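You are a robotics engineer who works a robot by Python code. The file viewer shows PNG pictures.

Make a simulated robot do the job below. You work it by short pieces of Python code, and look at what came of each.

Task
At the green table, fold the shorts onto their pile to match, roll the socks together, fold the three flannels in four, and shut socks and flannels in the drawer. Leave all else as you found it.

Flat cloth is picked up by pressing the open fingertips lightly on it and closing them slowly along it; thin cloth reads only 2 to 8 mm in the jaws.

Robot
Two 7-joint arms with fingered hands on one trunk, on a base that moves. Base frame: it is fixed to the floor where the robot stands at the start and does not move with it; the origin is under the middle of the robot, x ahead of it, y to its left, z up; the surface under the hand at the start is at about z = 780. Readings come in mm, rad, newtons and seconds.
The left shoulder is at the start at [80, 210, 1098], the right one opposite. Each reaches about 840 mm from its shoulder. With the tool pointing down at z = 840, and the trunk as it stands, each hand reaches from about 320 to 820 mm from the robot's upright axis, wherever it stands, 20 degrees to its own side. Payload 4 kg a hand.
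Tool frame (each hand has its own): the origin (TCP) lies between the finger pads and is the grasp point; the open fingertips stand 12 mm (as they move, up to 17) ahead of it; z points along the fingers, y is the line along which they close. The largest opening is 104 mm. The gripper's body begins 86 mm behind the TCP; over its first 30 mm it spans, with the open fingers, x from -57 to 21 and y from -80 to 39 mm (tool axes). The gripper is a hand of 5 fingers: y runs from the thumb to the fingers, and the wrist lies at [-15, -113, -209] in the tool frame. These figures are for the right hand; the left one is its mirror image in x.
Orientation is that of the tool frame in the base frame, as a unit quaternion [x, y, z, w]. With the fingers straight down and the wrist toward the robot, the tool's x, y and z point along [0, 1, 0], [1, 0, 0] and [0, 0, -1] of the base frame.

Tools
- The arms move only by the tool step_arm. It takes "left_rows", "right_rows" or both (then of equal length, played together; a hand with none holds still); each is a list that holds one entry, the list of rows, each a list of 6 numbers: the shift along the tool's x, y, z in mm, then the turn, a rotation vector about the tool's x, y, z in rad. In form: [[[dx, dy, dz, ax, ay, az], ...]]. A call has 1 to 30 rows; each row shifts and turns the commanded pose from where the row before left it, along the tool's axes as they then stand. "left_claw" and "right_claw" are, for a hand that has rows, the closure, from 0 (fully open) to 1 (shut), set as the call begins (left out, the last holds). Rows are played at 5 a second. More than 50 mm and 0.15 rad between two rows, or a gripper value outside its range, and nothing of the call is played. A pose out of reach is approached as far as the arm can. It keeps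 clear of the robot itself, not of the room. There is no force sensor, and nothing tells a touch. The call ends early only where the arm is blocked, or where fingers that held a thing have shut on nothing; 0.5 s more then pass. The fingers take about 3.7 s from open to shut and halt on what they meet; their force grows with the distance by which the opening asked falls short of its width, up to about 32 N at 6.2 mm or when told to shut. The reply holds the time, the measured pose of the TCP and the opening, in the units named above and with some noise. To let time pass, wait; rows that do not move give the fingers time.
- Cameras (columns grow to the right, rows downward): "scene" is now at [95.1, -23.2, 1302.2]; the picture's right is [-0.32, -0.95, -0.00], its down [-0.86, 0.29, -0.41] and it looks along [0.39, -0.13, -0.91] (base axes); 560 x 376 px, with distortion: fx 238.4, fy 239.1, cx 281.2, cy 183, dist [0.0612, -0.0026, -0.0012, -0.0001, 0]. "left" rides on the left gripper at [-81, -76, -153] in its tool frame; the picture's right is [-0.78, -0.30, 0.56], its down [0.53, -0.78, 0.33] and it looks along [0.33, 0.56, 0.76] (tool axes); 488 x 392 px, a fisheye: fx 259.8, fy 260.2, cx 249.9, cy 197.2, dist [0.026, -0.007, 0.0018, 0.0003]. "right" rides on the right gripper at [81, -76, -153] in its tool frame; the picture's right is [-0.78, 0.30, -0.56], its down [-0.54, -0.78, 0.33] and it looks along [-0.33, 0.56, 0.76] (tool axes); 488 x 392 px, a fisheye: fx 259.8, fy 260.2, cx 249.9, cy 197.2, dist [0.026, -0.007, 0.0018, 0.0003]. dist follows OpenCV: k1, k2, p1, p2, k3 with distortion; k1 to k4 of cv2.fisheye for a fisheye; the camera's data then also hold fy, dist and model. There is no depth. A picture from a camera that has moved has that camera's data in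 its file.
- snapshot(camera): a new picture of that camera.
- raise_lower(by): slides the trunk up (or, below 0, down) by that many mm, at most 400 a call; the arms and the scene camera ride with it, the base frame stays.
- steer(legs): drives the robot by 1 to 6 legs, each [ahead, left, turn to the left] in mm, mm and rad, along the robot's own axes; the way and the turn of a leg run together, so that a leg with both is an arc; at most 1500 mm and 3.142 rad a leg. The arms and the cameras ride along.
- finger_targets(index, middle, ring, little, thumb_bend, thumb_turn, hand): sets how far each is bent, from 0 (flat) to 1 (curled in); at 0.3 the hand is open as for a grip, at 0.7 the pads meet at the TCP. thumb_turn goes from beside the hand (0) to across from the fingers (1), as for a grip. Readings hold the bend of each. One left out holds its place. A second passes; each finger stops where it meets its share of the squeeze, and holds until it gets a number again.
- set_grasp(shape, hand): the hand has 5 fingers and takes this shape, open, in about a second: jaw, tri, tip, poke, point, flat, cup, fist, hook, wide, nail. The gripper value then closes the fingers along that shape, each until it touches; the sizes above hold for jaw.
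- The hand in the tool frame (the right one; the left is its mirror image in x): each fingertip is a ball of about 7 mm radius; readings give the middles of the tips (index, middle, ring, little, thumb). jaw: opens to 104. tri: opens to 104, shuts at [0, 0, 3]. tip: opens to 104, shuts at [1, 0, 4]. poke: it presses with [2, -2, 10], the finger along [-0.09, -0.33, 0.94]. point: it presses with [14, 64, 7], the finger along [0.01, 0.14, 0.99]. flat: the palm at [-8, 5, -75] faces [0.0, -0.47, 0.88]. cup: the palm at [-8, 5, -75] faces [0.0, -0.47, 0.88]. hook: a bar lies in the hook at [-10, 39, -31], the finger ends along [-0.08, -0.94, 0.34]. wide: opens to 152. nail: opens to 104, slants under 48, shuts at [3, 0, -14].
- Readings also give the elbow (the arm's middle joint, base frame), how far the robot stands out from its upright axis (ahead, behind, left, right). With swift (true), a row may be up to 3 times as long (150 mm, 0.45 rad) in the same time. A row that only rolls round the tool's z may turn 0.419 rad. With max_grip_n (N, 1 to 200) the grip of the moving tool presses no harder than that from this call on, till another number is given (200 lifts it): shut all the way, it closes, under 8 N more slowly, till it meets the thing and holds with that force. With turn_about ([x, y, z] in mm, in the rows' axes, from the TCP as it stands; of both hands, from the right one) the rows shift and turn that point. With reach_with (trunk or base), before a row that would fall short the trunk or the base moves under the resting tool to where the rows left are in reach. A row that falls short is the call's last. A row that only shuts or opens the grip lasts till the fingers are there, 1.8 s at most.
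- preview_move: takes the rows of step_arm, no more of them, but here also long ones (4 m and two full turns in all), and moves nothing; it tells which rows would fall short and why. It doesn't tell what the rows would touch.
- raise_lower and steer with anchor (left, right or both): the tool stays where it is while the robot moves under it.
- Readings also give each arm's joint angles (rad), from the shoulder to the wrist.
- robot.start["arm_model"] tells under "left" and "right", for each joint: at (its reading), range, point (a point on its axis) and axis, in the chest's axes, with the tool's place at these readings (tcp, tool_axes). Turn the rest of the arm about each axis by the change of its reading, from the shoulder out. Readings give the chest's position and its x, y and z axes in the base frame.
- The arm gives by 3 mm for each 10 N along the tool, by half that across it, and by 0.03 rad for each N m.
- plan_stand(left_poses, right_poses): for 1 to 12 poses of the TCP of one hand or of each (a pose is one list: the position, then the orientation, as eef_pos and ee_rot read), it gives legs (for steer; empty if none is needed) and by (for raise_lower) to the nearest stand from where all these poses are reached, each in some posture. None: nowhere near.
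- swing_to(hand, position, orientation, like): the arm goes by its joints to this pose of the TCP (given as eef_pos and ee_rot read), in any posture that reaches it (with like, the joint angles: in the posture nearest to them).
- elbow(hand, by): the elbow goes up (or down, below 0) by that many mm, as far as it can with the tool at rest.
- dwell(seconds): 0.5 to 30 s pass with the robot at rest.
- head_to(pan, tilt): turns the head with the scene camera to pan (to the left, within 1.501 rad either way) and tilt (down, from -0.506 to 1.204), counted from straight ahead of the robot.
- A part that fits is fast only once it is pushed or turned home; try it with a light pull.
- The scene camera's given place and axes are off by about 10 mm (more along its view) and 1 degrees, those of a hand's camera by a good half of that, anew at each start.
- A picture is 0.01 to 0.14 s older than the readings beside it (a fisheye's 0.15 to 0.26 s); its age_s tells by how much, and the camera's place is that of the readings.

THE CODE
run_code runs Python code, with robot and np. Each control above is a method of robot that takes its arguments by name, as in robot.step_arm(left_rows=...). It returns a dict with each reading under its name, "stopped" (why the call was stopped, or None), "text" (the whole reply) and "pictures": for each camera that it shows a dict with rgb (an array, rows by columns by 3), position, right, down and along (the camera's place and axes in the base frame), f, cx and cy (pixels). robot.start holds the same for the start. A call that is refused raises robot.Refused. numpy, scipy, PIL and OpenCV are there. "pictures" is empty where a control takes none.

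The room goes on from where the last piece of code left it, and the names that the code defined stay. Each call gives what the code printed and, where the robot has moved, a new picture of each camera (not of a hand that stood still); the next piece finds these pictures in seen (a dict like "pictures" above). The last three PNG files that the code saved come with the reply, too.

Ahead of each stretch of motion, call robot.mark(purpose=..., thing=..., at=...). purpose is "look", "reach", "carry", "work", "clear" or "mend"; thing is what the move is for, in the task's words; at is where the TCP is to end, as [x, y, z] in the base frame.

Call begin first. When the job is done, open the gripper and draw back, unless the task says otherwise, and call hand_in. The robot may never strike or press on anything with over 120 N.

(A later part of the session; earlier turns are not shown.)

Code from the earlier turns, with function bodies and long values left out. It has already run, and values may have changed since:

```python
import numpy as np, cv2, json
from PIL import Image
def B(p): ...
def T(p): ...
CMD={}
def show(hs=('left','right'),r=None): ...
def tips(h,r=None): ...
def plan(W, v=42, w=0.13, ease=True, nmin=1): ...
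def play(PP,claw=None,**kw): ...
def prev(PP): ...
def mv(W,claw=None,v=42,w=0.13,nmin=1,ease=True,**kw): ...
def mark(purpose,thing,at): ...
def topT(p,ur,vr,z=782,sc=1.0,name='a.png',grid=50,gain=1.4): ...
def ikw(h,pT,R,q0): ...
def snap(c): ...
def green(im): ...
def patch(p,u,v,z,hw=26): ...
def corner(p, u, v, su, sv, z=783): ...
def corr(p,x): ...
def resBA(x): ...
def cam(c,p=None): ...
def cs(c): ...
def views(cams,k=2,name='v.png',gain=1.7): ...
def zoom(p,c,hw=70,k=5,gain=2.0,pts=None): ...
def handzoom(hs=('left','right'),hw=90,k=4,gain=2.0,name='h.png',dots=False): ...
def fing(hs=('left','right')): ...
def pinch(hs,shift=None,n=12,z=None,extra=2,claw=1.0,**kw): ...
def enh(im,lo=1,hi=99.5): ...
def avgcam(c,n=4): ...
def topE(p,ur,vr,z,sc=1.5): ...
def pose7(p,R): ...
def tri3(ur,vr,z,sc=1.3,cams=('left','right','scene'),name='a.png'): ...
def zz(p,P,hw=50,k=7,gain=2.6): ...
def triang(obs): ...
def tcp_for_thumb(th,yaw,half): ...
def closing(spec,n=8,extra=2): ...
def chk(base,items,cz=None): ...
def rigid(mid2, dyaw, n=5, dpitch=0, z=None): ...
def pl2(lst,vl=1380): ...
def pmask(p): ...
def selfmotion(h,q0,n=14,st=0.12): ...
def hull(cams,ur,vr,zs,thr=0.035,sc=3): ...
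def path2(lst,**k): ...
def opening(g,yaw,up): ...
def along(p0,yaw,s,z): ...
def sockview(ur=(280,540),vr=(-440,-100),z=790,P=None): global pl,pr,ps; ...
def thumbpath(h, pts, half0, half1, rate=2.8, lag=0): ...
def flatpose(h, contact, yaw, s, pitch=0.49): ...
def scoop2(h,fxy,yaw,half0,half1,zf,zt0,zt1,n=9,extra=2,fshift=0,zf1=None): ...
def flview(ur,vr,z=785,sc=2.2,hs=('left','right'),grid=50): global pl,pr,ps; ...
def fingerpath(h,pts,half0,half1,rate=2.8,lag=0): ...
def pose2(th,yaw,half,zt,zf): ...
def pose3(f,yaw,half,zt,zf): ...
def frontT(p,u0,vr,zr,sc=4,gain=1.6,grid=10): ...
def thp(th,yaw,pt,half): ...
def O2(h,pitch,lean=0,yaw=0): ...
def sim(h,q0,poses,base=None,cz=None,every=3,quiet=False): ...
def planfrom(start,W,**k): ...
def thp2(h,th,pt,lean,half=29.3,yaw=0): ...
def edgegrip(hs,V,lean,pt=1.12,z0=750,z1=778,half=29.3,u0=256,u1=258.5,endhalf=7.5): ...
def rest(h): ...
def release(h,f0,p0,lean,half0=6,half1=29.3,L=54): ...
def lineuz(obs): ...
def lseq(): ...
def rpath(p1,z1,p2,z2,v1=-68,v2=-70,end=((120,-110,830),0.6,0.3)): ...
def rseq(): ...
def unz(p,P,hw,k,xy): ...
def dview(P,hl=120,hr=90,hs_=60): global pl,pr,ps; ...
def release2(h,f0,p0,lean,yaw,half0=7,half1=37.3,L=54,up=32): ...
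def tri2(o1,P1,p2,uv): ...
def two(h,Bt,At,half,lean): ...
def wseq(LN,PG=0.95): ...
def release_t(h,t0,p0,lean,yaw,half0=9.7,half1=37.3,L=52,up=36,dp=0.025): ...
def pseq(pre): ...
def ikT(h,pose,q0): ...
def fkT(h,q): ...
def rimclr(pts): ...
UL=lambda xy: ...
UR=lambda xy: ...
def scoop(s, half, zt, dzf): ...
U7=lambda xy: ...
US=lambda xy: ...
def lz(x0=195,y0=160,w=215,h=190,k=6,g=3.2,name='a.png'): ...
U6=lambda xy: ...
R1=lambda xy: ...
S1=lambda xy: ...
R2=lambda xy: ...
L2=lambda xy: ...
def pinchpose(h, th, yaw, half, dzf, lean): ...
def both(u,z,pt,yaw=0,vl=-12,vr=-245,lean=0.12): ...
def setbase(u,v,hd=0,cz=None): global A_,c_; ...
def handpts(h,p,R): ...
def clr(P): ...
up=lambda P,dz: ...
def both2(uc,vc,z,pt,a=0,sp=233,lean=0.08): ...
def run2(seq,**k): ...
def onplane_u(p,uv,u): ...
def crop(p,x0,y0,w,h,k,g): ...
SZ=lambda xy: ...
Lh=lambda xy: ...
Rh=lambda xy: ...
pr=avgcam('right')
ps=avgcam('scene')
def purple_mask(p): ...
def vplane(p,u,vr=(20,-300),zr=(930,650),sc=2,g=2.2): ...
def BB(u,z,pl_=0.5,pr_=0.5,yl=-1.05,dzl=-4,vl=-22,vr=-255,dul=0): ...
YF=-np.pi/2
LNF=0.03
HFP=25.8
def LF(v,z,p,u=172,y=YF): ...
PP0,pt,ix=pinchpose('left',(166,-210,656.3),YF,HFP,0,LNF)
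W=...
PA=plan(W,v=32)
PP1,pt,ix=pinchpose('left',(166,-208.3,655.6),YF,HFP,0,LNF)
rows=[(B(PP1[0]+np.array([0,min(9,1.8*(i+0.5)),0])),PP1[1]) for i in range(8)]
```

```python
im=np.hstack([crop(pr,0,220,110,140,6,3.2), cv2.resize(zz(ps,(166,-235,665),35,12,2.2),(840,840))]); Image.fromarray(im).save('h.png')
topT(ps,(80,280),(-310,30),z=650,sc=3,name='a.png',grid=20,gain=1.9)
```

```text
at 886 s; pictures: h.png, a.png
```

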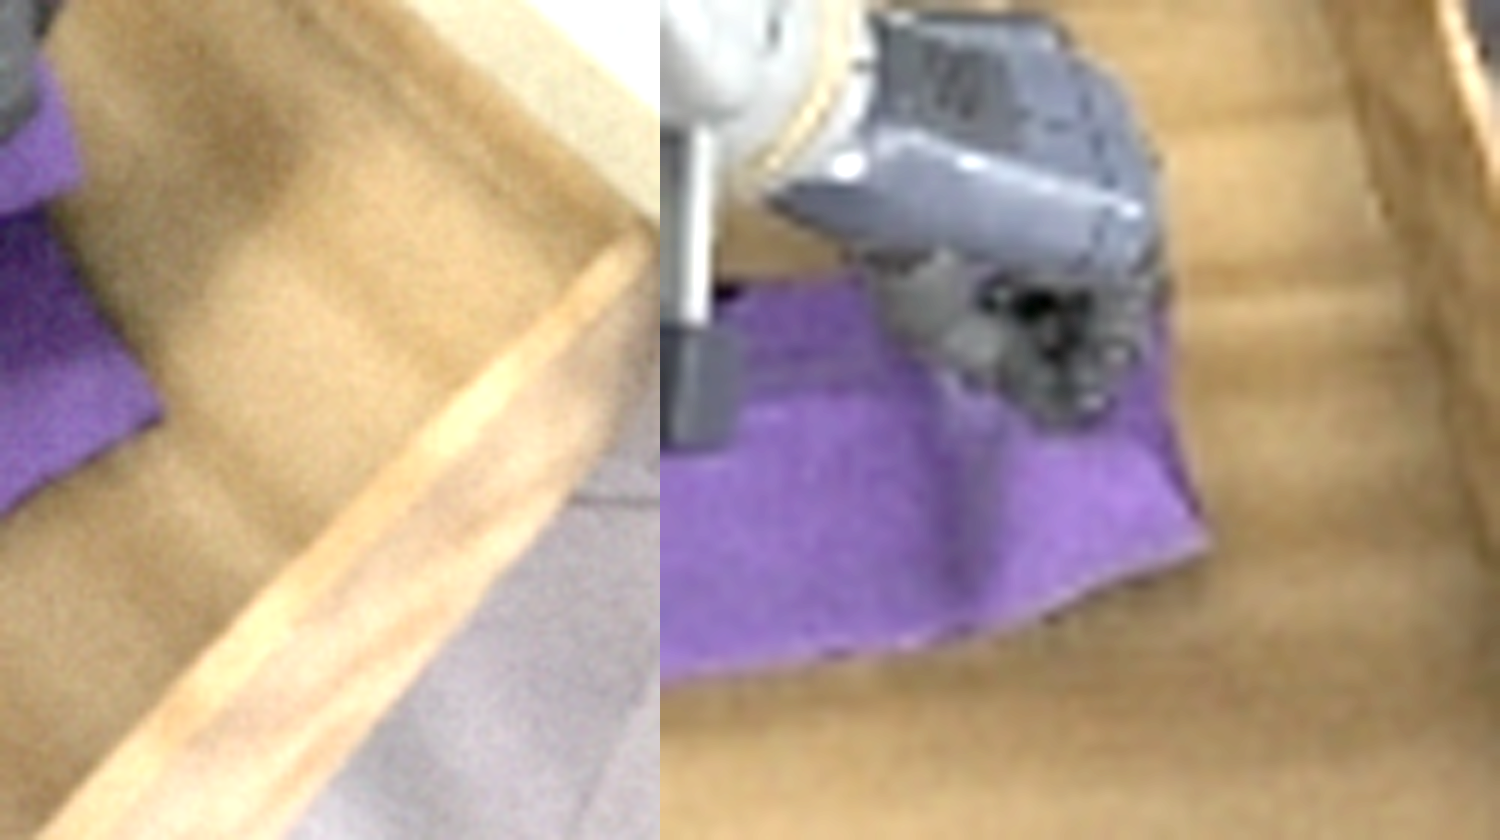

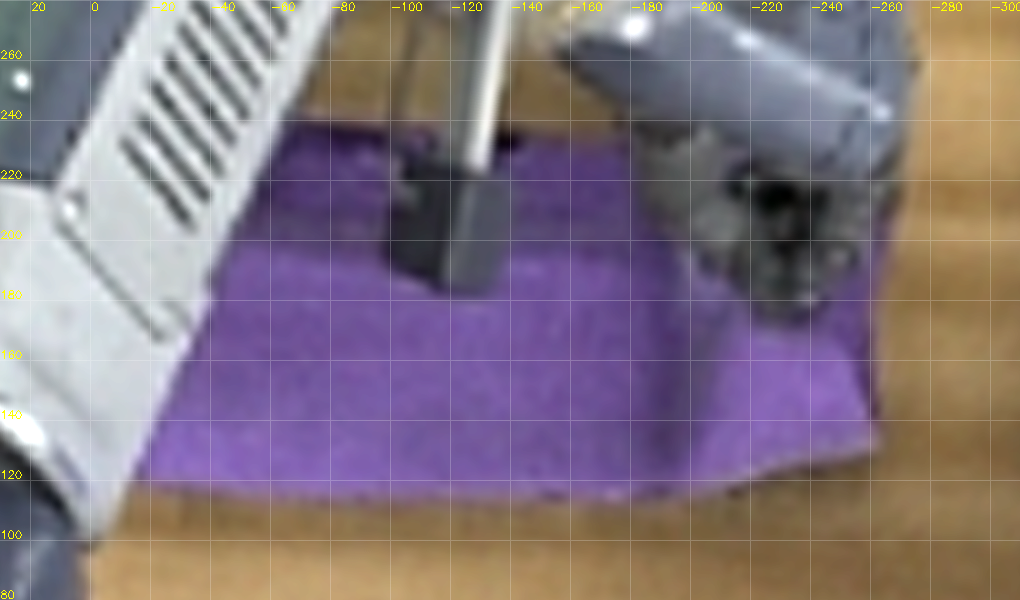

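```python
mark('mend','purple flannel',(166,-230,664))
mv({'left':[LF(-224,680,0.02,165.5),LF(-232,664,0.02,165)]},v=10)
rows=[(B(np.array([165,-232+min(3,0.5*i),664+min(3,0.5*i)])),CMD['left'][1]) for i in range(9)]
play({'left':rows},{'left':1-44/104}); show(('left',)); fing(('left',)); print(np.round(tips('left'),1))
dview((166,-235,660),hl=90,hr=110,hs_=40)
```

```text
left tcp [ 165.1 -229.9  666.4] ypr [-1.572  0.019 -0.025] d_cmd [ 0.1 -0.9 -0.6] w 45.0 elbow [-82.  17. 930.] q [-0.6   0.68  0.23  0.65  0.53 -1.11 -1.35]
t 890.6 chest [-300.4  -92.3 1175.1] hd -0.003 out [590.0, 270.0, 300.0, 530.0]
left bend [0.53, 0.53, 0.53, 0.53, 0.52, 1.0] tips(tool) [[-5.5, 28.4, 4.7], [11.2, 28.6, 3.8], [-0.5, -30.0, 3.0]] tipz [662.4 662.9 666.  662.8]
[[ 159.5 -258.4  662.4]
 [ 176.2 -258.6  662.9]
 [ 192.1 -260.4  666. ]
 [ 208.6 -261.   678.1]
 [ 164.6 -200.   662.8]]
at 891 s; pictures: scene, left, h.png
```

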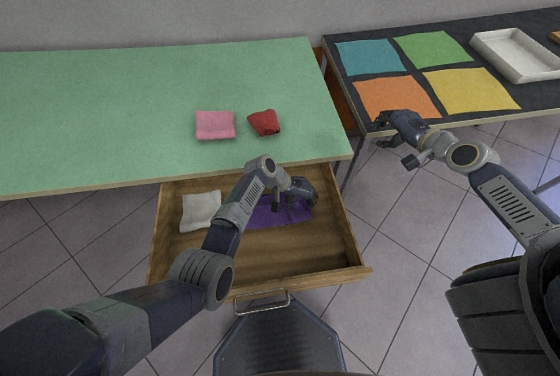

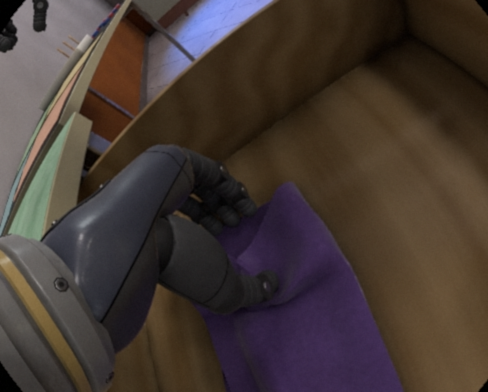

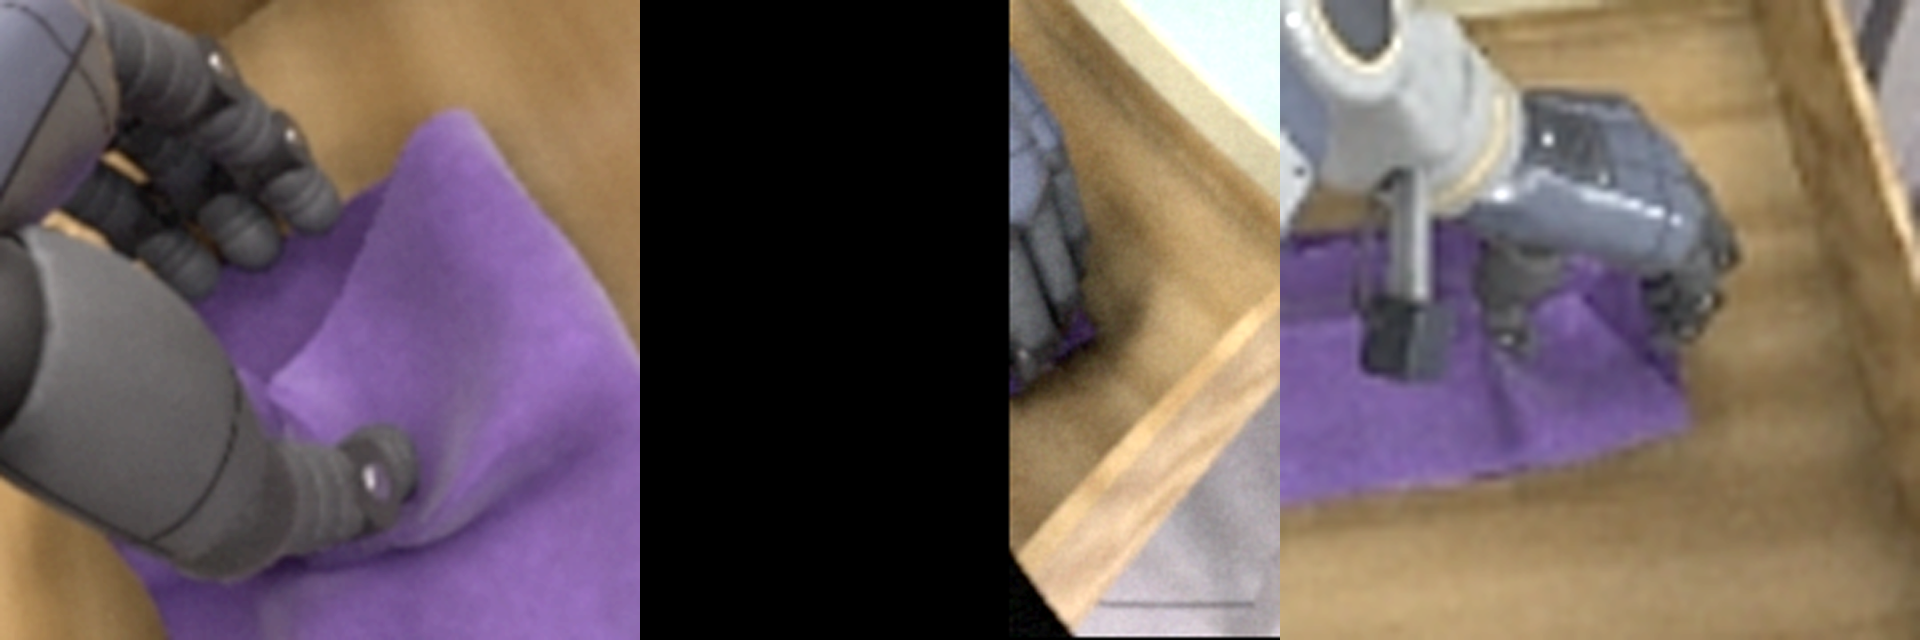

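```python
mark('mend','purple flannel',(165,-255,664))
mv({'left':[LF(-232,663.5,0.05,165),LF(-256,663.5,0.05,165)]},v=6); show(('left',)); print(np.round(tips('left'),1))
dview((166,-235,660),hl=90,hr=110,hs_=40)
```

```text
left tcp [ 165.  -256.9  662.7] ypr [-1.572  0.047 -0.034] d_cmd [ 0.  -0.9 -0.8] w 45.0 elbow [-72.   5. 942.] q [-0.62  0.75  0.24  0.52  0.56 -1.04 -1.38]
t 892.3 chest [-300.4  -92.3 1175.1] hd -0.003 out [590.0, 270.0, 300.0, 530.0]
[[ 159.3 -285.5  659.5]
 [ 176.1 -285.7  659.9]
 [ 192.  -287.4  662.9]
 [ 208.6 -287.6  674.9]
 [ 164.4 -227.1  658.3]]
at 892 s; pictures: scene, left, h.png
```

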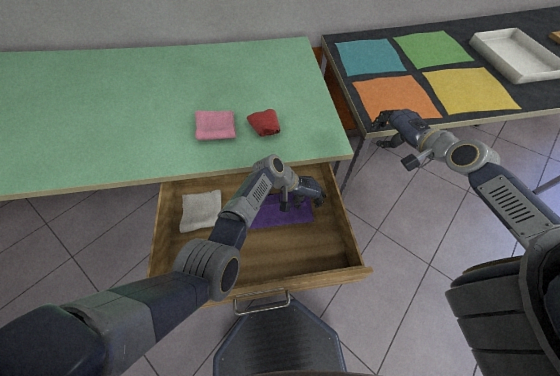

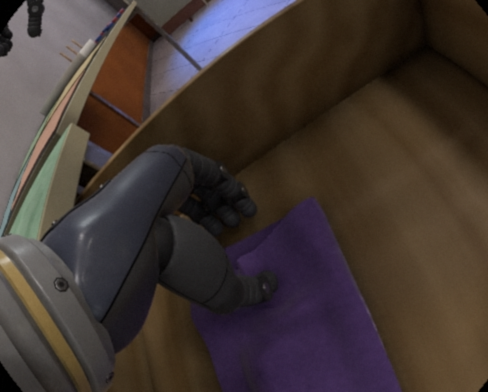

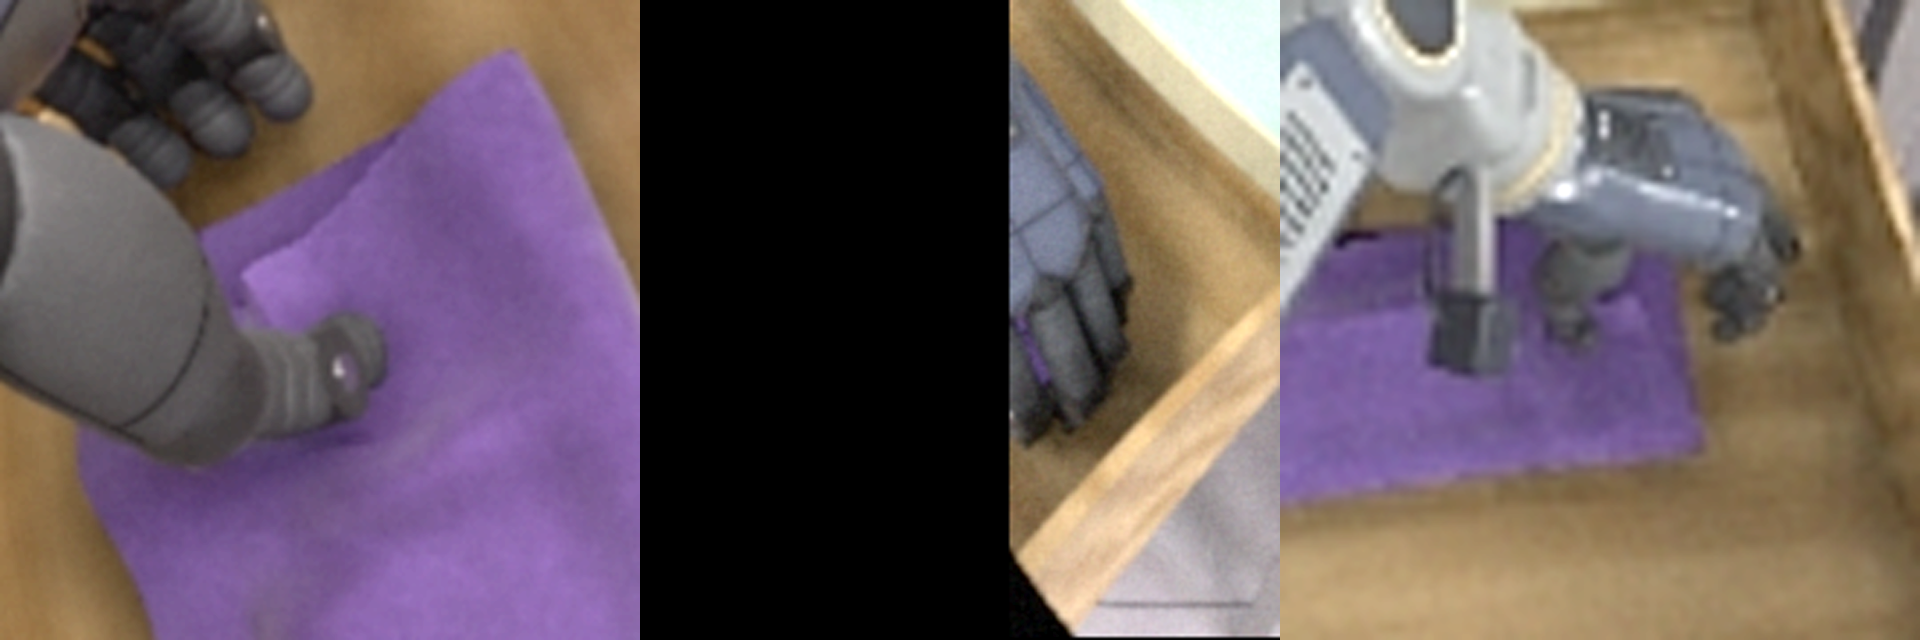

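```python
pl=avgcam('left',10)
a=topT(pl,(90,260),(-300,-150),z=647,sc=5,name=None,grid=20,gain=3.2); b=topT(ps,(90,260),(-300,-150),z=650,sc=5,name=None,grid=20,gain=2.2)
Image.fromarray(np.hstack([a,b])).save('a.png')
Image.fromarray(zz(pl,(172,-245,655),45,11,3.6)).save('h.png')
```

```text
at 892 s; pictures: a.png, h.png
```

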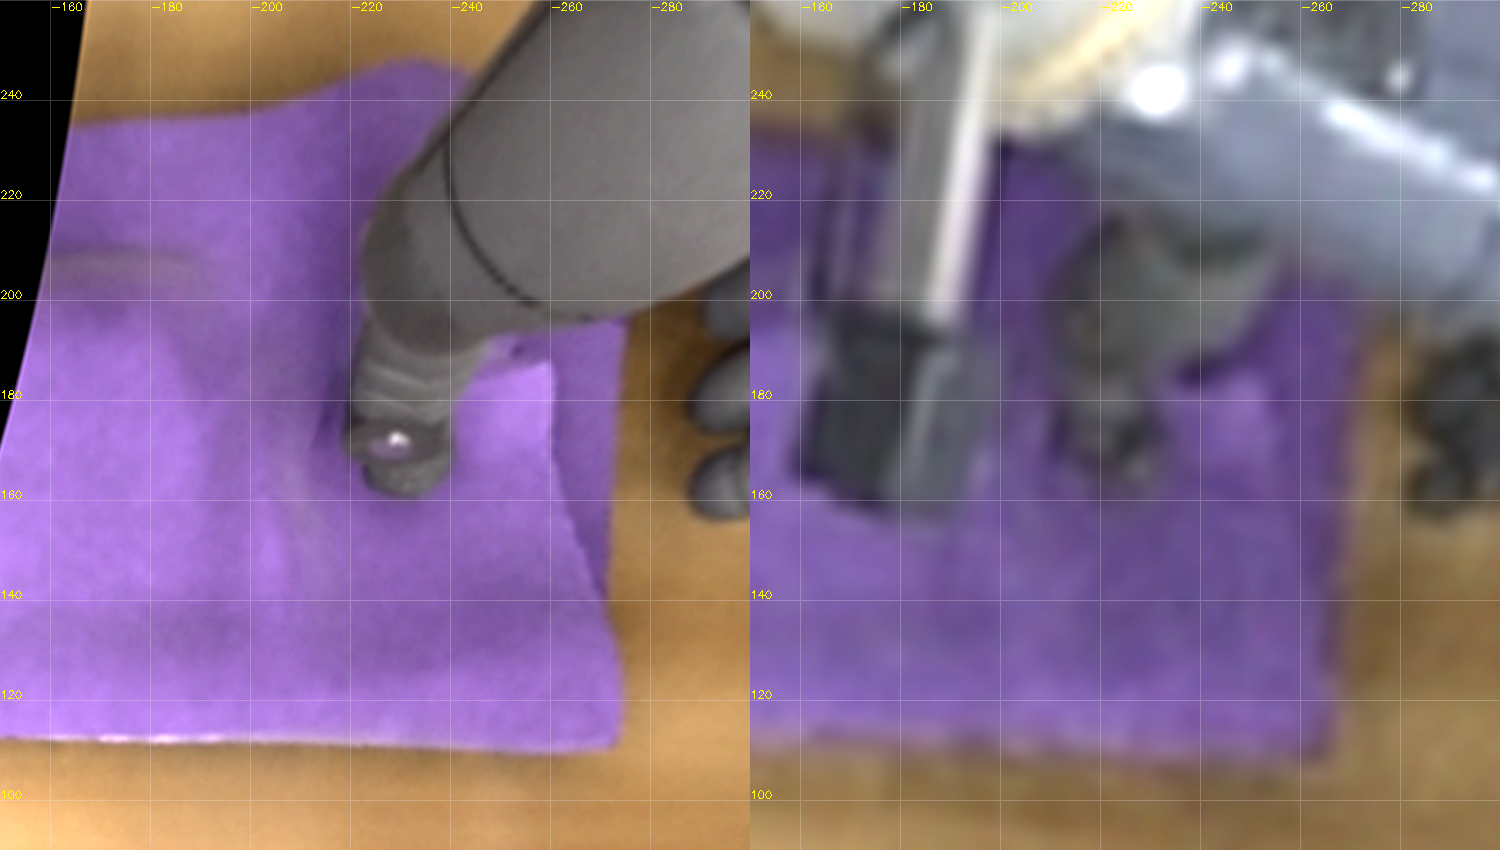

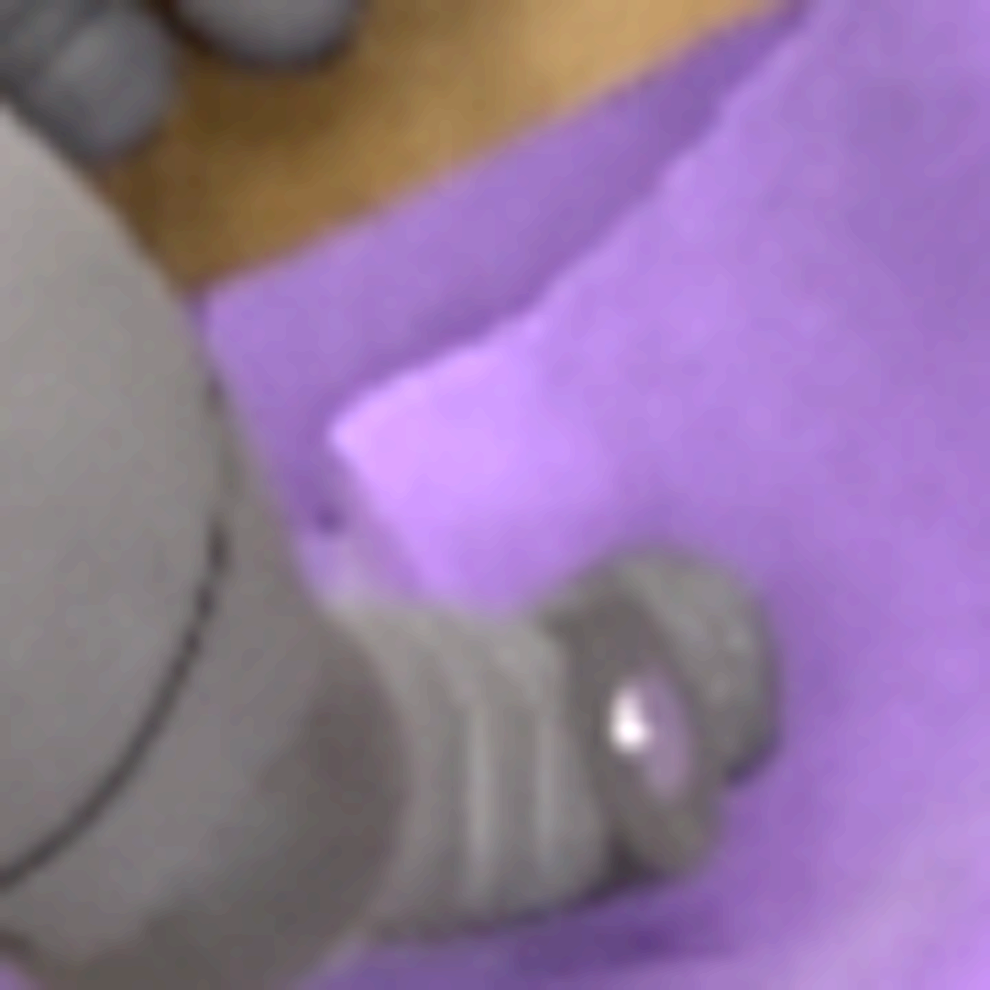

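```python
mv({'left':[LF(-258,680,0.03,166),LF(-250,700,0.0,172)]},v=12); show(('left',))
pl=avgcam('left',10); ps=avgcam('scene')
a=topT(pl,(90,260),(-300,-150),z=650,sc=5,name=None,grid=20,gain=3.2); b=topT(ps,(90,260),(-300,-150),z=650,sc=5,name=None,grid=20,gain=2.2)
Image.fromarray(np.hstack([a,b])).save('a.png')
Image.fromarray(zz(pl,(185,-240,655),70,7,3.6)).save('h.png')
```

```text
left tcp [ 172.2 -251.   699.5] ypr [-1.575e+00 -1.000e-03 -3.000e-02] d_cmd [ 0.2 -1.  -0.5] w 45.0 elbow [-72.   5. 941.] q [-0.62  0.74  0.2   0.66  0.49 -1.16 -1.25]
t 894.0 chest [-300.3  -92.3 1175.1] hd -0.003 out [590.0, 270.0, 300.0, 530.0]
at 894 s; pictures: scene, left, a.png, h.png
```

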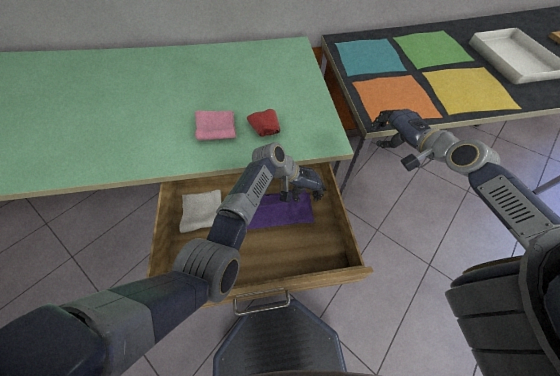

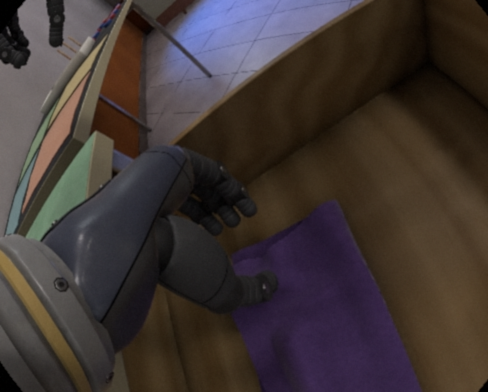

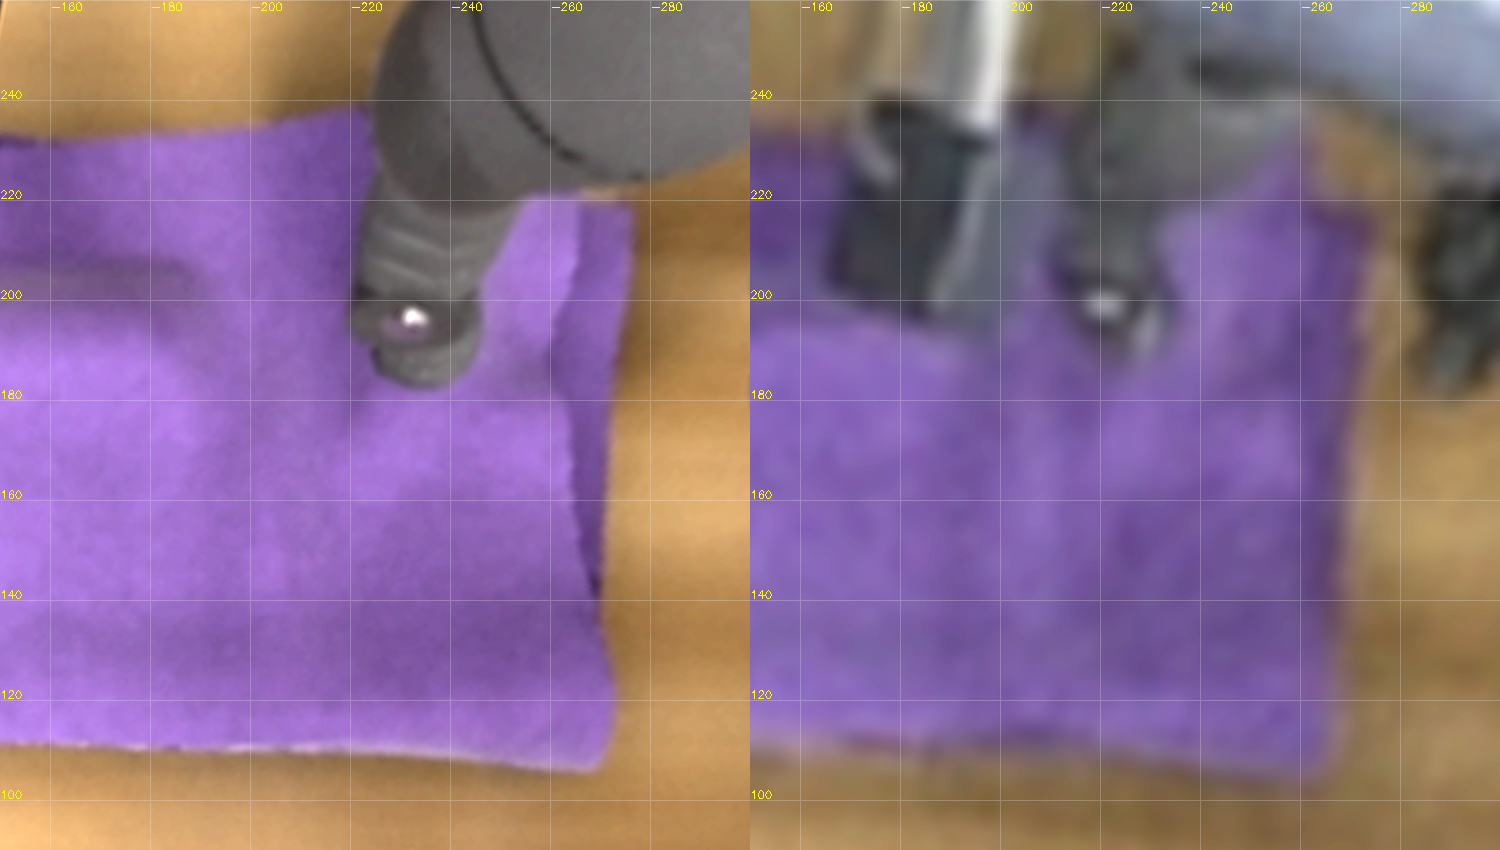

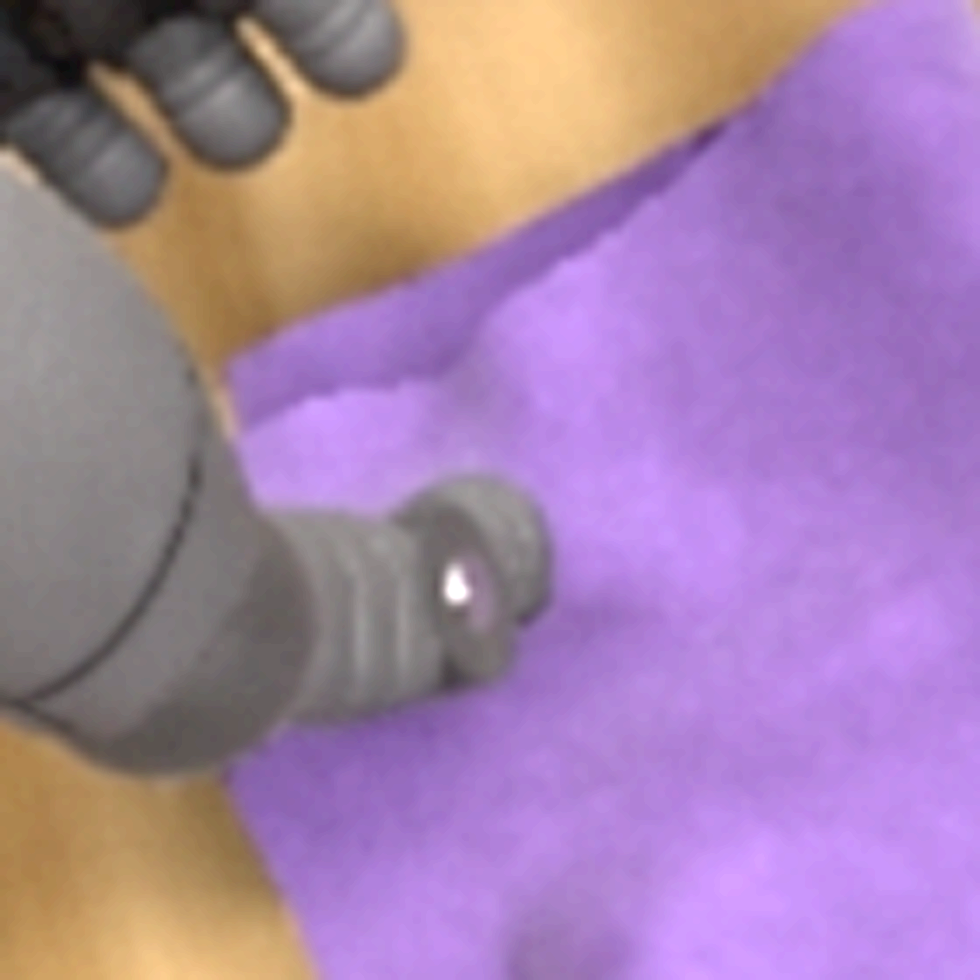

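```python
HFP=27.3
PP1,pt,ix=pinchpose('left',(164,-212.5,653.0),YF,HFP,-1.2,LNF); print(PP1[0],pt,ix)
mark('mend','purple flannel',PP1[0])
mv({'left':[up(PP1,16),up(PP1,5),PP1]},{'left':1-40/104},v=9); show(('left',)); print(np.round(tips('left'),1))
pl=avgcam('left'); im0=zz(pl,(166,-240,655),60,7,3.6)
rows=[(B(PP1[0]+np.array([0,min(10,2.0*(i+0.5)),-min(0.8,0.2*i)])),PP1[1]) for i in range(8)]
play({'left':rows},{'left':1}); show(('left',)); fing(('left',))
pl=avgcam('left'); Image.fromarray(np.hstack([im0,zz(pl,(166,-235,655),60,7,3.6)])).save('a.png')
mv({'left':[LF(-226,675,0.02,165),LF(-214,698,0.05,166)]},v=9); show(('left',)); fing(('left',))
dview((166,-215,675),hl=100,hr=110,hs_=40)
```

```text
[ 164.0899865  -240.210082    655.90400719] -0.0034160867590128357 [ 157.76679519 -267.09621926  651.8       ]
left tcp [ 164.2 -241.3  657.4] ypr [-1.573e+00 -1.000e-03 -3.000e-02] d_cmd [ 0.1 -1.1  1.5] w 39.3 elbow [-74.  11. 937.] q [-0.61  0.72  0.21  0.56  0.52 -1.06 -1.34]
t 895.7 chest [-300.8  -92.2 1175.2] hd -0.003 out [590.0, 270.0, 300.0, 530.0]
[[ 157.5 -268.3  653.7]
 [ 174.6 -268.7  654.1]
 [ 190.6 -269.7  656.5]
 [ 207.8 -271.3  668.2]
 [ 164.6 -213.   653.2]]
left tcp [ 165.3 -233.4  658.2] ypr [-1.572  0.005 -0.028] d_cmd [ 1.3 -3.2  3.1] w 0.0 elbow [-77.  15. 934.] q [-0.6   0.7   0.22  0.59  0.53 -1.08 -1.35]
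t 899.1 chest [-301.   -92.4 1175.2] hd -0.003 out [590.0, 270.0, 300.0, 530.0]
left bend [0.67, 0.7, 0.71, 0.72, 0.68, 1.0] tips(tool) [[-6.7, 4.6, 4.8], [8.9, 3.1, 4.7], [1.3, -10.9, 3.3]] tipz [653.6 653.3 656.7 654.8]
left tcp [ 166.3 -215.2  698. ] ypr [-1.57   0.049 -0.034] d_cmd [ 0.3 -1.2  0. ] w 0.0 elbow [-91.  23. 922.] q [-0.6   0.63  0.28  0.82  0.52 -1.24 -1.33]
t 900.8 chest [-300.4  -92.1 1174.9] hd -0.003 out [590.0, 270.0, 300.0, 530.0]
left bend [0.67, 0.7, 0.71, 0.72, 0.68, 1.0] tips(tool) [[-6.7, 4.6, 4.8], [8.5, 4.4, 4.8], [1.3, -10.9, 3.3]] tipz [693.7 693.1 696.8 694.1]
at 901 s; pictures: scene, left, a.png, h.png
```

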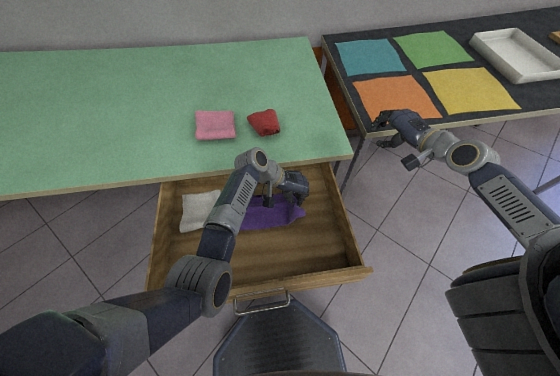

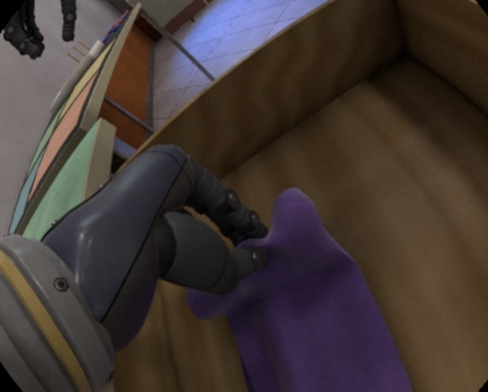

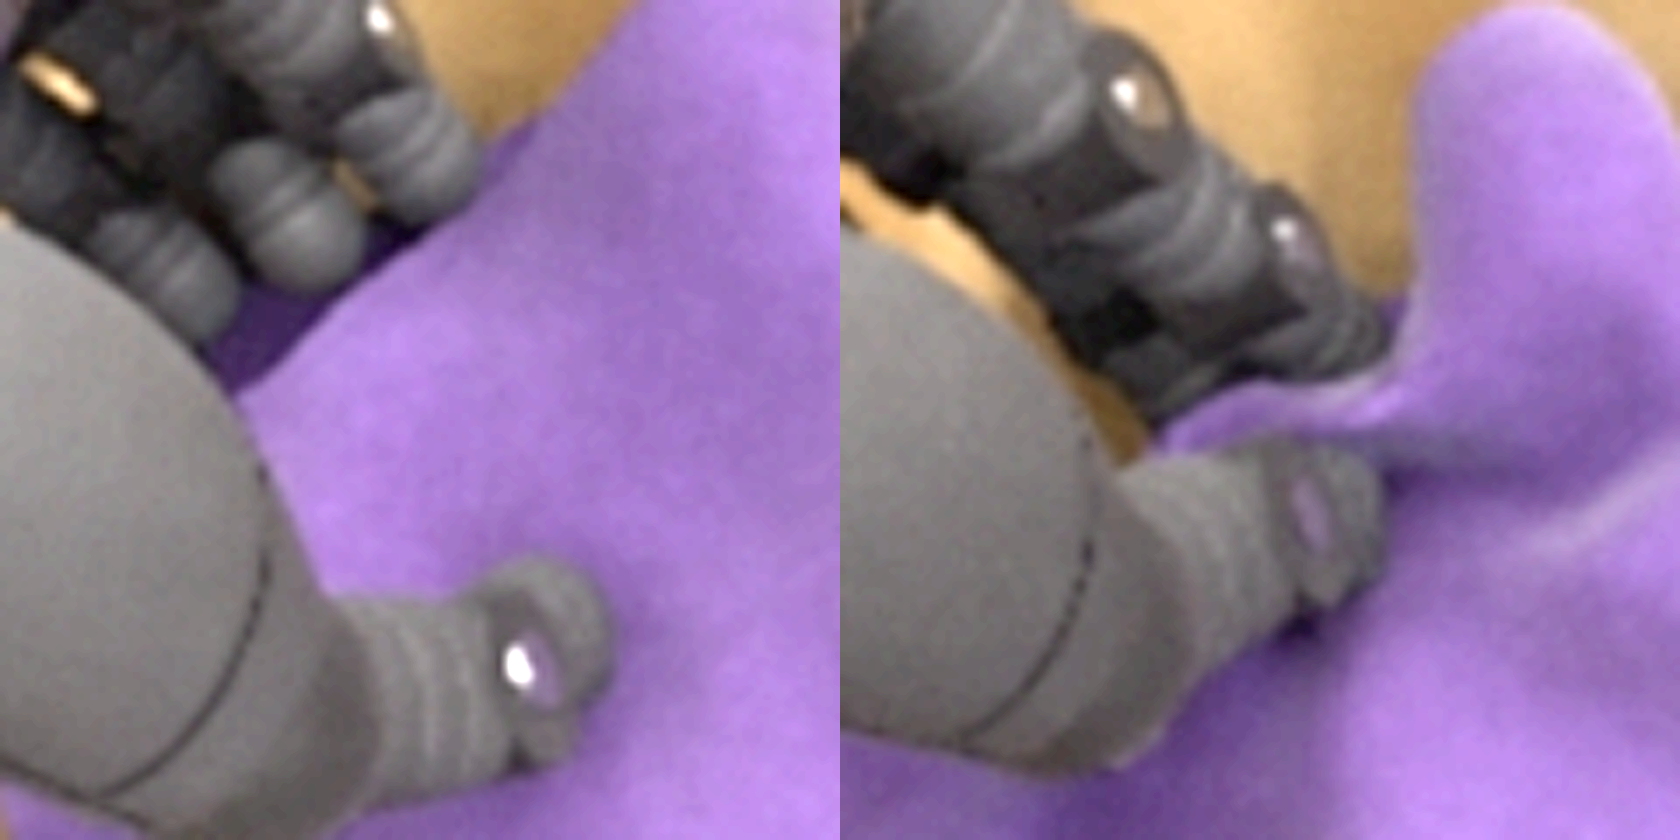

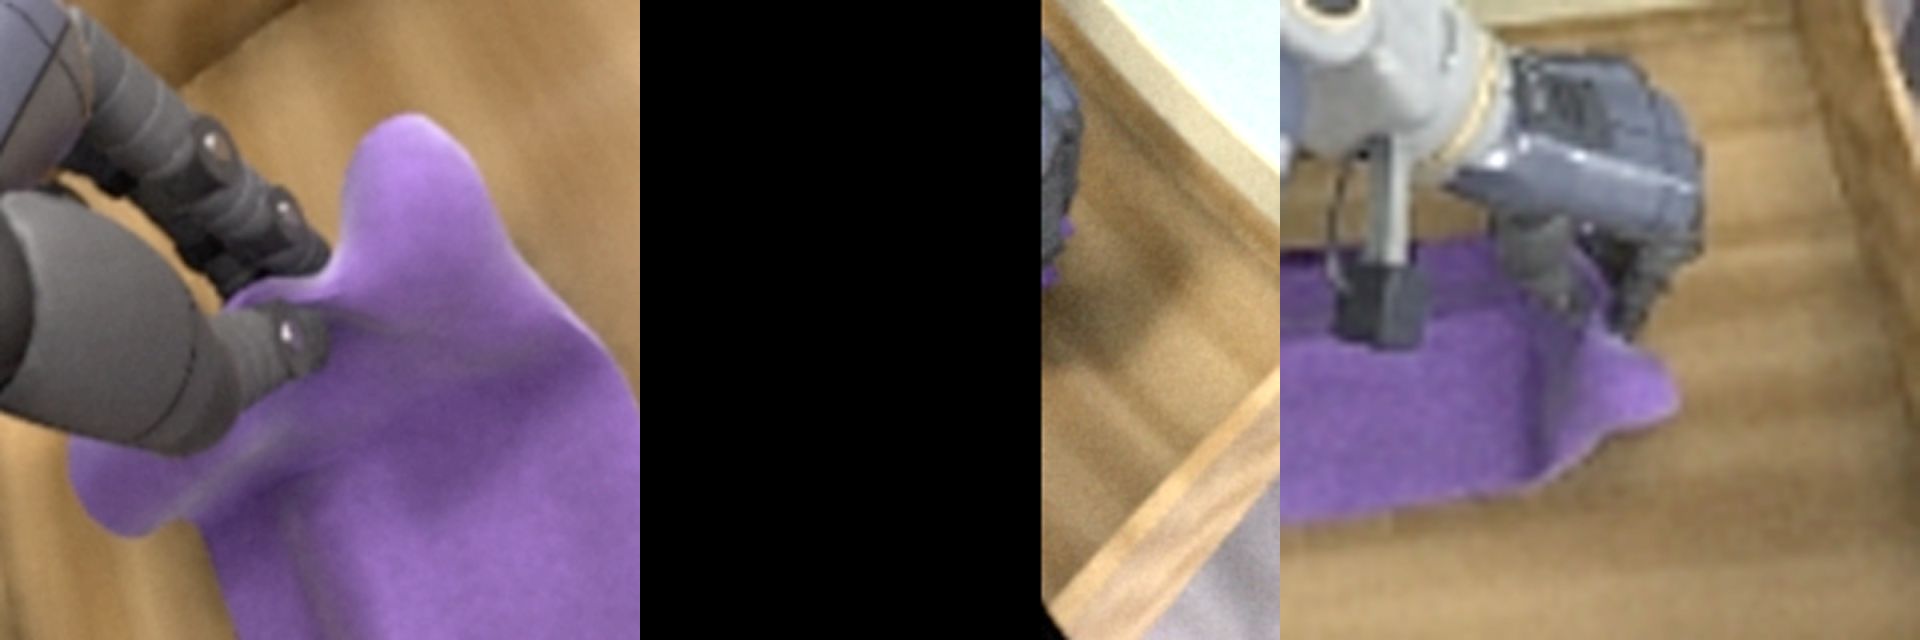

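```python
mark('work','purple flannel',(174,-90,730))
mv({'left':[LF(-192,722,0.1,168),LF(-160,741,0.18,170),LF(-122,744,0.28,172),LF(-88,730,0.38,174)]},v=14); show(('left',)); fing(('left',))
dview((172,-100,690),hl=130,hr=130,hs_=55)
topT(ps,(80,280),(-230,60),z=651,sc=3,name='a.png',grid=20,gain=1.9)
```

```text
left tcp [174.2 -88.2 730. ] ypr [-1.569  0.376 -0.029] d_cmd [ 0.2 -0.2  0. ] w 0.0 elbow [-107.   74.  901.] q [-0.3   0.48  0.43  1.    0.82 -1.57 -1.69]
t 903.6 chest [-300.5  -91.6 1174.9] hd -0.003 out [590.0, 270.0, 290.0, 530.0]
left bend [0.67, 0.7, 0.71, 0.72, 0.68, 1.0] tips(tool) [[-7.0, 5.8, 4.9], [8.5, 4.4, 4.8], [1.2, -10.1, 3.1]] tipz [727.8 726.9 729.  723.4]
at 904 s; pictures: scene, left, h.png, a.png
```

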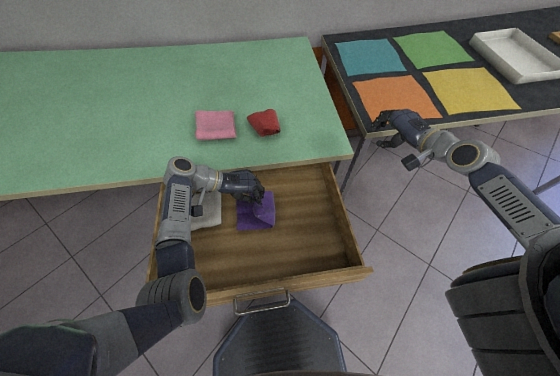

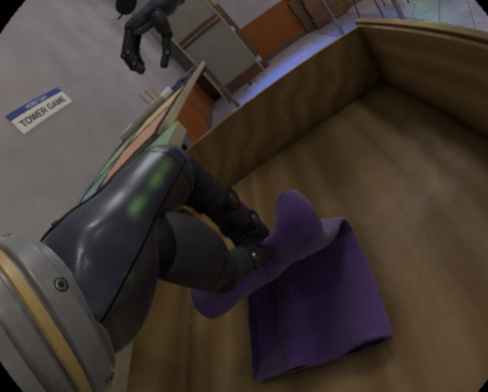

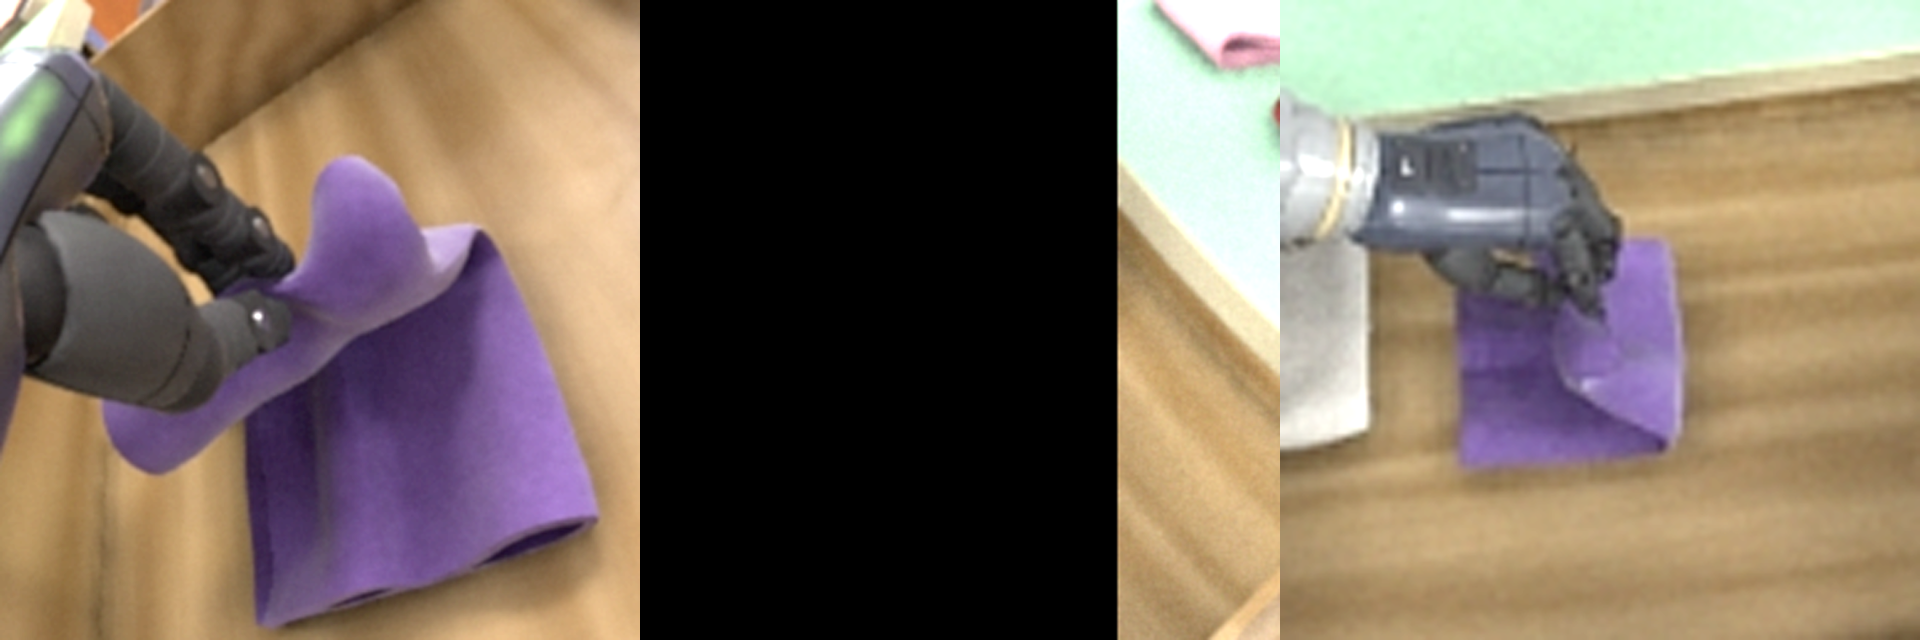

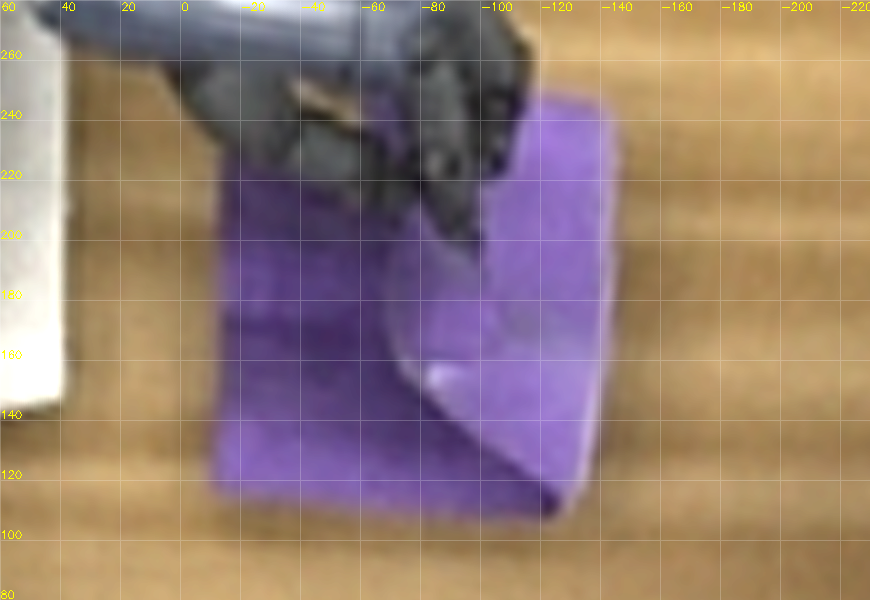

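```python
mark('work','purple flannel',(176,-44,674))
mv({'left':[LF(-56,700,0.47,175),LF(-43,675,0.52,176)]},v=11); show(('left',)); print(np.round(tips('left'),1))
dview((172,-70,670),hl=110,hr=130,hs_=45)
topT(ps,(80,280),(-230,60),z=655,sc=3,name='a.png',grid=20,gain=1.9)
```

```text
left tcp [176.7 -43.2 675.7] ypr [-1.575  0.515 -0.026] d_cmd [ 0.7 -0.2  0.7] w 0.0 elbow [-78.  99. 913.] q [-0.08  0.57  0.46  0.6   0.84 -1.58 -2.04]
t 905.7 chest [-300.5  -91.4 1174.9] hd -0.003 out [590.0, 270.0, 300.0, 530.0]
[[169.5 -50.5 674.5]
 [185.  -49.5 673.5]
 [204.3 -43.8 674.8]
 [220.2 -39.8 685.7]
 [177.8 -35.9 668. ]]
at 906 s; pictures: scene, left, h.png, a.png
```

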